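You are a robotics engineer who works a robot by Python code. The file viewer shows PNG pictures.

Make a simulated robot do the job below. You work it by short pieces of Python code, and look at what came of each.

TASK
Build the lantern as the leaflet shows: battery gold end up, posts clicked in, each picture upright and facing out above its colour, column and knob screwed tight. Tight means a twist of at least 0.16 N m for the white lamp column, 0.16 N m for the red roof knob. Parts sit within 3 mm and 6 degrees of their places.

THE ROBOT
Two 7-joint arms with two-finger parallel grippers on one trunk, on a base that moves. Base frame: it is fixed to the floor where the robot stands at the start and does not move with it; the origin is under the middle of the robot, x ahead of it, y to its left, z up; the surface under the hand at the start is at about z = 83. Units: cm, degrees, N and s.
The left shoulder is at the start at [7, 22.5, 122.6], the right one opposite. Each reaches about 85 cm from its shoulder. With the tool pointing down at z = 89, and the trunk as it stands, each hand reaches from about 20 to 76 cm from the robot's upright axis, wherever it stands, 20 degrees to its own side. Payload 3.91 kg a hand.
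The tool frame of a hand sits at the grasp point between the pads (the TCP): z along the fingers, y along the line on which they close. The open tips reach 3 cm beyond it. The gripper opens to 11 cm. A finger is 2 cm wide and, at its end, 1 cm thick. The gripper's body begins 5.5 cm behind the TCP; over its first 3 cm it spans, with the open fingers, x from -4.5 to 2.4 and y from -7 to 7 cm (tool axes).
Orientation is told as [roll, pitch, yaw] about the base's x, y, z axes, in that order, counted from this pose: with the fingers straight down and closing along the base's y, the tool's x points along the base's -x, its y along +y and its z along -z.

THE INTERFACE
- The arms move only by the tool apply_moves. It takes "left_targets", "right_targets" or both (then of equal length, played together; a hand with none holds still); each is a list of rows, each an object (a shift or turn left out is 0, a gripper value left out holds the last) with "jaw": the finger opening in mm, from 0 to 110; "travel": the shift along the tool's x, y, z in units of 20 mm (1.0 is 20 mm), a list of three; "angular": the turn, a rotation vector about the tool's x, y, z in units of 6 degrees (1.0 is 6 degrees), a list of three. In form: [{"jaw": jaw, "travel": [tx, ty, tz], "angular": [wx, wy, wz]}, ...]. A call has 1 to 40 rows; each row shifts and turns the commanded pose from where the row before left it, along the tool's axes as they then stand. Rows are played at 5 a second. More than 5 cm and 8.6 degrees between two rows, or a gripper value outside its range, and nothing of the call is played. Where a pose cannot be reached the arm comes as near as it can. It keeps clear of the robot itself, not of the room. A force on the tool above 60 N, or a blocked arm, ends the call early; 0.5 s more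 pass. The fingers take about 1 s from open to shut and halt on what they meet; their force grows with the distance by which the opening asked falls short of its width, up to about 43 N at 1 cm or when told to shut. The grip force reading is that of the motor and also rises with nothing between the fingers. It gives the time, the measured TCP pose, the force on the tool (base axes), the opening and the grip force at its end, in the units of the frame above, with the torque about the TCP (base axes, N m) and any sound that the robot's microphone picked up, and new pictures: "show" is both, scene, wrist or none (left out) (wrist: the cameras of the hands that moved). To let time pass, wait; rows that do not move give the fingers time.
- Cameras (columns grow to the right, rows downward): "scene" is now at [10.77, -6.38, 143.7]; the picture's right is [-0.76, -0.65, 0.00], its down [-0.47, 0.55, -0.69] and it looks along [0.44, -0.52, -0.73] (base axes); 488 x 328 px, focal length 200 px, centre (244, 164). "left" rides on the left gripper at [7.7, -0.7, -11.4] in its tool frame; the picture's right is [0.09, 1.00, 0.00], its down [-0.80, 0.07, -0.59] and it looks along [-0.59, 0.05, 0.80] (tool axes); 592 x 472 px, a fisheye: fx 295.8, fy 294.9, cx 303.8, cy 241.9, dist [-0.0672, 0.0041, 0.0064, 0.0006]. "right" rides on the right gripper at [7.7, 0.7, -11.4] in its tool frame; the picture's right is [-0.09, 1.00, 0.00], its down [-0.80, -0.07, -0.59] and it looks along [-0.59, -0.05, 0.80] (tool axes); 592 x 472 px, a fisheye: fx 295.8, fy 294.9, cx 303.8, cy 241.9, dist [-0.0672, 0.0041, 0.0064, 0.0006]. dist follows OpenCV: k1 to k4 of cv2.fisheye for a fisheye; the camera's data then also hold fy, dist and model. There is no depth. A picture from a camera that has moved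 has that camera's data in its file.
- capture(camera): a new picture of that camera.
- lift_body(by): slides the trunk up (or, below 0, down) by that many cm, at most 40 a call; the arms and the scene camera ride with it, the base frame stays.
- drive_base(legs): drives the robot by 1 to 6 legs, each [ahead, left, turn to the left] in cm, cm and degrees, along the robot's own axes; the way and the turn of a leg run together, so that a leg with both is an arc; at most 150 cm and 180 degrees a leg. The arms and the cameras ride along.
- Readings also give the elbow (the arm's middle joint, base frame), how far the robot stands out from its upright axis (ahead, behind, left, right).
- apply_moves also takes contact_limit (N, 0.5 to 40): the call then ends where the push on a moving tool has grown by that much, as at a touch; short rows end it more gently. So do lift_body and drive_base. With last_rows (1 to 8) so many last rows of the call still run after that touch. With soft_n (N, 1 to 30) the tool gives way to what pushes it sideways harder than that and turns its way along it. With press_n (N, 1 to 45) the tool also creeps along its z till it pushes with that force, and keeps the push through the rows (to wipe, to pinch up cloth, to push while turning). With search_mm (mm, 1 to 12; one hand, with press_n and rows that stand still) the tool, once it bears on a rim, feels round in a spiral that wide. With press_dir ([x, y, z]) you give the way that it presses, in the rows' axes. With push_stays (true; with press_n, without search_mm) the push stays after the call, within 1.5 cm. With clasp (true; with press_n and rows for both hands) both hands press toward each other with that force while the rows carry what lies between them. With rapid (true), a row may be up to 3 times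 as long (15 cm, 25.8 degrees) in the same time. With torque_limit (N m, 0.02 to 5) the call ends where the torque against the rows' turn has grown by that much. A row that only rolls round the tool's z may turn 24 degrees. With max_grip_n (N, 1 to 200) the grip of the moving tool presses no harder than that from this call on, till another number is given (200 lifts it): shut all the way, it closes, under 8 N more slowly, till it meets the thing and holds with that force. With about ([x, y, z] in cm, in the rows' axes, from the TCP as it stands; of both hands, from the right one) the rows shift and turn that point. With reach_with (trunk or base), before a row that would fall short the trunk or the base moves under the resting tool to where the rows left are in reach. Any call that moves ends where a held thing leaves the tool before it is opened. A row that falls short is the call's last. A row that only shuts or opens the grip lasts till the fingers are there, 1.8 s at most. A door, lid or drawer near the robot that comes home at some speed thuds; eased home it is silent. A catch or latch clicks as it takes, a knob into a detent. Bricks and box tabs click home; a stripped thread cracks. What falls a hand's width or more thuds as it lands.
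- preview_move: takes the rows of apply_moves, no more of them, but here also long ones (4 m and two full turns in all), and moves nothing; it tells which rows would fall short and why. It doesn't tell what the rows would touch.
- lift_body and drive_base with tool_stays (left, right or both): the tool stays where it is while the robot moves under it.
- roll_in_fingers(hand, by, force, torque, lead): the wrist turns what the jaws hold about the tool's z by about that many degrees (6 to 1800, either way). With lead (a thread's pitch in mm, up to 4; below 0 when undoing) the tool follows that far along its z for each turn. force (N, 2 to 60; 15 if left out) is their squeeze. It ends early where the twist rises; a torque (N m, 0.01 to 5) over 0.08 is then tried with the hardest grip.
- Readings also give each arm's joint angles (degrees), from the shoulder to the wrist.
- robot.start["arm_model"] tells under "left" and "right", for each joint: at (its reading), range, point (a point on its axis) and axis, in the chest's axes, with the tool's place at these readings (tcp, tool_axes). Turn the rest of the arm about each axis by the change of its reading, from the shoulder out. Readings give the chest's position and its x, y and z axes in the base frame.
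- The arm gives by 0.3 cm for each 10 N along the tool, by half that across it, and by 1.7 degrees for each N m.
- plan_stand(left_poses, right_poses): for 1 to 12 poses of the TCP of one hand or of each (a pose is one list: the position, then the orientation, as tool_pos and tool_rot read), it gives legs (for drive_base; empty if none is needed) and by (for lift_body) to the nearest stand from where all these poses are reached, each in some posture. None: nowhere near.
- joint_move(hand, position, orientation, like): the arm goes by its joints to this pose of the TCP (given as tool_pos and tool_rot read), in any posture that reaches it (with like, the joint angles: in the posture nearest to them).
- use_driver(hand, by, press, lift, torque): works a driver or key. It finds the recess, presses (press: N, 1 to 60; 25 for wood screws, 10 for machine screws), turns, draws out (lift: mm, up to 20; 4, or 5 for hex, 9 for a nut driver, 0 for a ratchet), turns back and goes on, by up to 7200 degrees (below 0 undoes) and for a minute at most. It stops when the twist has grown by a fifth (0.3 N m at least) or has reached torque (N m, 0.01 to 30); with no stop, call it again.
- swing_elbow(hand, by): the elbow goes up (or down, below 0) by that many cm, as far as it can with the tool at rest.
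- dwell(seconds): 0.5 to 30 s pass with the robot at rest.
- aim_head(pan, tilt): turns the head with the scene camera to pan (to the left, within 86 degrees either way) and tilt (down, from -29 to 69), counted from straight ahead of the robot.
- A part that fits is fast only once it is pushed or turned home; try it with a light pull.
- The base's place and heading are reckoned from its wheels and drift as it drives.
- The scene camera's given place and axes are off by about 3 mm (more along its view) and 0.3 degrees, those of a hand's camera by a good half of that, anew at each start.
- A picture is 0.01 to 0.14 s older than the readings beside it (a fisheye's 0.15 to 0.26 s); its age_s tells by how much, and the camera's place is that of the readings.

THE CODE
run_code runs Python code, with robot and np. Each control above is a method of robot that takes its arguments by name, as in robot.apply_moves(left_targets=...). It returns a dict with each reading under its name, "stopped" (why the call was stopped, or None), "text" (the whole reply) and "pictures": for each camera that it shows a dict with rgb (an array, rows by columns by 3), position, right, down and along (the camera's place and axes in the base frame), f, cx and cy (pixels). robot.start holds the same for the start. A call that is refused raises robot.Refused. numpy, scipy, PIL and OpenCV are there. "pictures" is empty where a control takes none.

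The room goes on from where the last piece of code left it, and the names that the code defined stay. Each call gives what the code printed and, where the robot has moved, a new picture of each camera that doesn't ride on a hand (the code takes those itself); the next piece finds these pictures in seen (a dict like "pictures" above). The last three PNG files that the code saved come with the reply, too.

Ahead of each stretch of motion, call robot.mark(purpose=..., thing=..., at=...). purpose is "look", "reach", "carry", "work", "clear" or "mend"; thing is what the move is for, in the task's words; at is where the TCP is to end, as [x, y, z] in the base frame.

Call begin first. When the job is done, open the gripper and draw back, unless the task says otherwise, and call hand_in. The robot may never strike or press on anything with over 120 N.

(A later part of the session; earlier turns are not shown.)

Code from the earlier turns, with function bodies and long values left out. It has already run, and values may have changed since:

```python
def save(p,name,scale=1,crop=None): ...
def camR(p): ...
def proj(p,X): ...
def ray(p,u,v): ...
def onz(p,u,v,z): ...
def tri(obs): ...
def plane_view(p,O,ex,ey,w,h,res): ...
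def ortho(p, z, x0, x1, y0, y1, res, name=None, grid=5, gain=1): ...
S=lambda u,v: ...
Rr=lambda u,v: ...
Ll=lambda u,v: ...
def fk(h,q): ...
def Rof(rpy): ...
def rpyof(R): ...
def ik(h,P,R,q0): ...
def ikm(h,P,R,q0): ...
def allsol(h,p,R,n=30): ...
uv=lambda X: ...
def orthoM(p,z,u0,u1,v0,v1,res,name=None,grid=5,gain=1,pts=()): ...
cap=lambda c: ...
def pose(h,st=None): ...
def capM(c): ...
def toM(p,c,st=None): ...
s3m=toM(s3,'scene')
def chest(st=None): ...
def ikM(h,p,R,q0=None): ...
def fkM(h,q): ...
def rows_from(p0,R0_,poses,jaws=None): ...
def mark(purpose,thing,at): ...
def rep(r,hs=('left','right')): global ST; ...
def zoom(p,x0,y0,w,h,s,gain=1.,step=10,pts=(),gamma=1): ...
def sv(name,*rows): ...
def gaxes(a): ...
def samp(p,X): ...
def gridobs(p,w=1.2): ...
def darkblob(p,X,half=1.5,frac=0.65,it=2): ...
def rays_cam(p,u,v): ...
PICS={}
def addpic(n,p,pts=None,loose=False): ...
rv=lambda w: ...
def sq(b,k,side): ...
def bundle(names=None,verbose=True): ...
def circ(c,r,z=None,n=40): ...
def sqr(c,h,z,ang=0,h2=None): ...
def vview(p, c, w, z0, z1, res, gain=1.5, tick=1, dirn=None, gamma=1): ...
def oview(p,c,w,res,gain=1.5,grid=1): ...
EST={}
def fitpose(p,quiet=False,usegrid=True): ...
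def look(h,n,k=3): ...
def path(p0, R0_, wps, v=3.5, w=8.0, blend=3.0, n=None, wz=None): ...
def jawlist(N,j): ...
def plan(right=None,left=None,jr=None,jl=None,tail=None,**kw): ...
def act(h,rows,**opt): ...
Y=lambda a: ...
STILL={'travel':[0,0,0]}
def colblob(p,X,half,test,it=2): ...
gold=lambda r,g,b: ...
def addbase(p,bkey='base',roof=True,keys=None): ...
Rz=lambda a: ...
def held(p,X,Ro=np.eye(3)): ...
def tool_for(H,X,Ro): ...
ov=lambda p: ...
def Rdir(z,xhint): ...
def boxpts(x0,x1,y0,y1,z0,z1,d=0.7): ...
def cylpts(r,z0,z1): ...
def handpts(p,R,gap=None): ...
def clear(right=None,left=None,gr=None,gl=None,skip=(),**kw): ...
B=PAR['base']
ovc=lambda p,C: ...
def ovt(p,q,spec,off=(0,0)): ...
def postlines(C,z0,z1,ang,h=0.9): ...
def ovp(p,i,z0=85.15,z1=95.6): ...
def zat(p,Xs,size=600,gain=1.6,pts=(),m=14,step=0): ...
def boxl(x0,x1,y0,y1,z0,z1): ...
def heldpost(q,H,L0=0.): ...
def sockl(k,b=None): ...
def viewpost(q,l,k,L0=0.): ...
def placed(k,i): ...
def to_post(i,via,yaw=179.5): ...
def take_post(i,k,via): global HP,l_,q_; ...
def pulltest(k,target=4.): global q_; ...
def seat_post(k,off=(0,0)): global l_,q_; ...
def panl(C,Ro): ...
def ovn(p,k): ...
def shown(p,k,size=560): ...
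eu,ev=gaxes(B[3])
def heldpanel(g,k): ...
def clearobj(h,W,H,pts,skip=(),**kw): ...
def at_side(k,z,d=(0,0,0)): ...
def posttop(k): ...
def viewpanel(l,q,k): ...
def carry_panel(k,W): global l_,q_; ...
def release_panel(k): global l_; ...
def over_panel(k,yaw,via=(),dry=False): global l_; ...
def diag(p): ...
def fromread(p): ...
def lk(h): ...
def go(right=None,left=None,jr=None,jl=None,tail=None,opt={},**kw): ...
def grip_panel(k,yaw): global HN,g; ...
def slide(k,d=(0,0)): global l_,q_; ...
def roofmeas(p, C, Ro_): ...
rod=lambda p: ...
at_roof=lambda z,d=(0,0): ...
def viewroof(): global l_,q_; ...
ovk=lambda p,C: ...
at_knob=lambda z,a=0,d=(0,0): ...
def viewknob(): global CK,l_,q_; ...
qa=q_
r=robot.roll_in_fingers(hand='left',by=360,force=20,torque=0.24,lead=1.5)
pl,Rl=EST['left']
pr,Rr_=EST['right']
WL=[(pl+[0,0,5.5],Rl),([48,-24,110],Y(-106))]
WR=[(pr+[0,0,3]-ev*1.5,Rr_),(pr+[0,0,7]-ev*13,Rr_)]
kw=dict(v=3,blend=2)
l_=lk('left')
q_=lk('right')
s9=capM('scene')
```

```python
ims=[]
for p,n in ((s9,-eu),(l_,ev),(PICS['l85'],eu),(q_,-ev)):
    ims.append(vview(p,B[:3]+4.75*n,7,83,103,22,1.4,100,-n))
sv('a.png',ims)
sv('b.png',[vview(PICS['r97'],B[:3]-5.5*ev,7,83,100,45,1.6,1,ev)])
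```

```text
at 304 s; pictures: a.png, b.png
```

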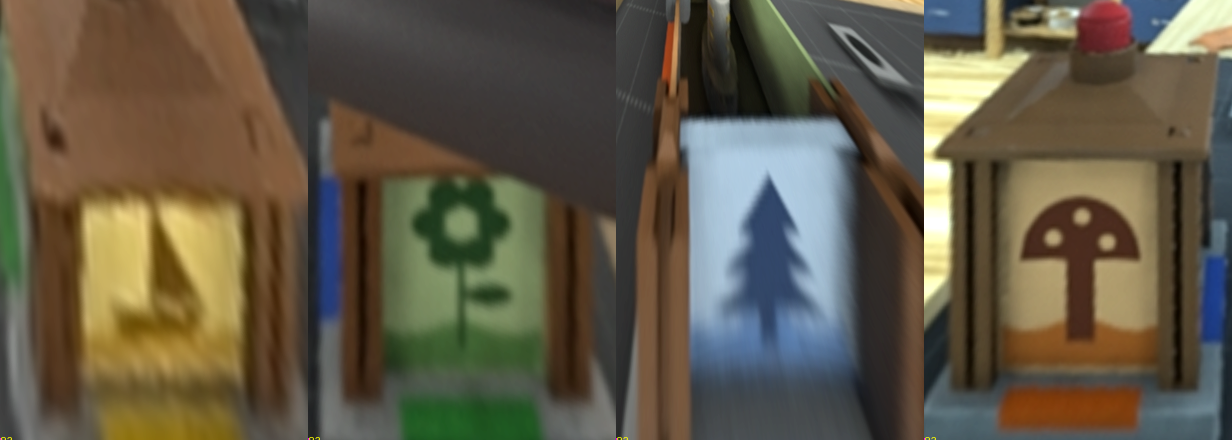

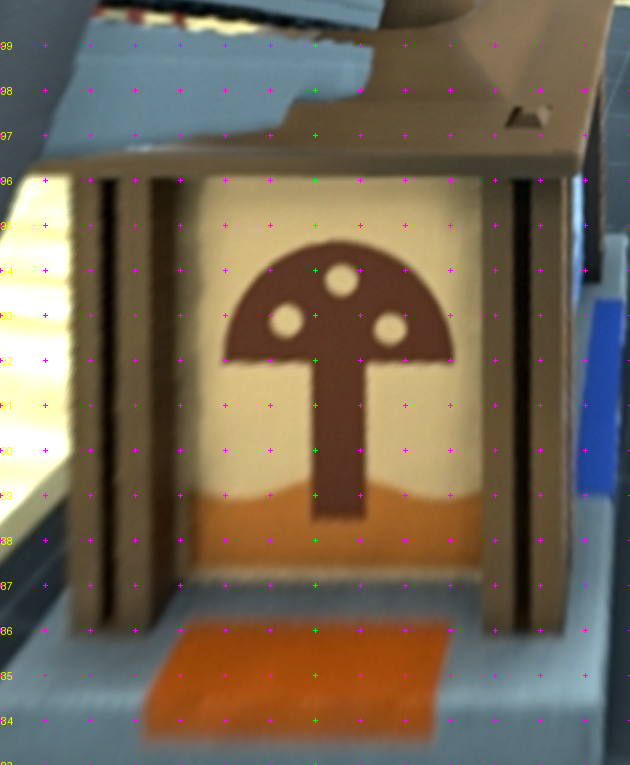

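Request:
hand_in()

```text
Handed in.
```

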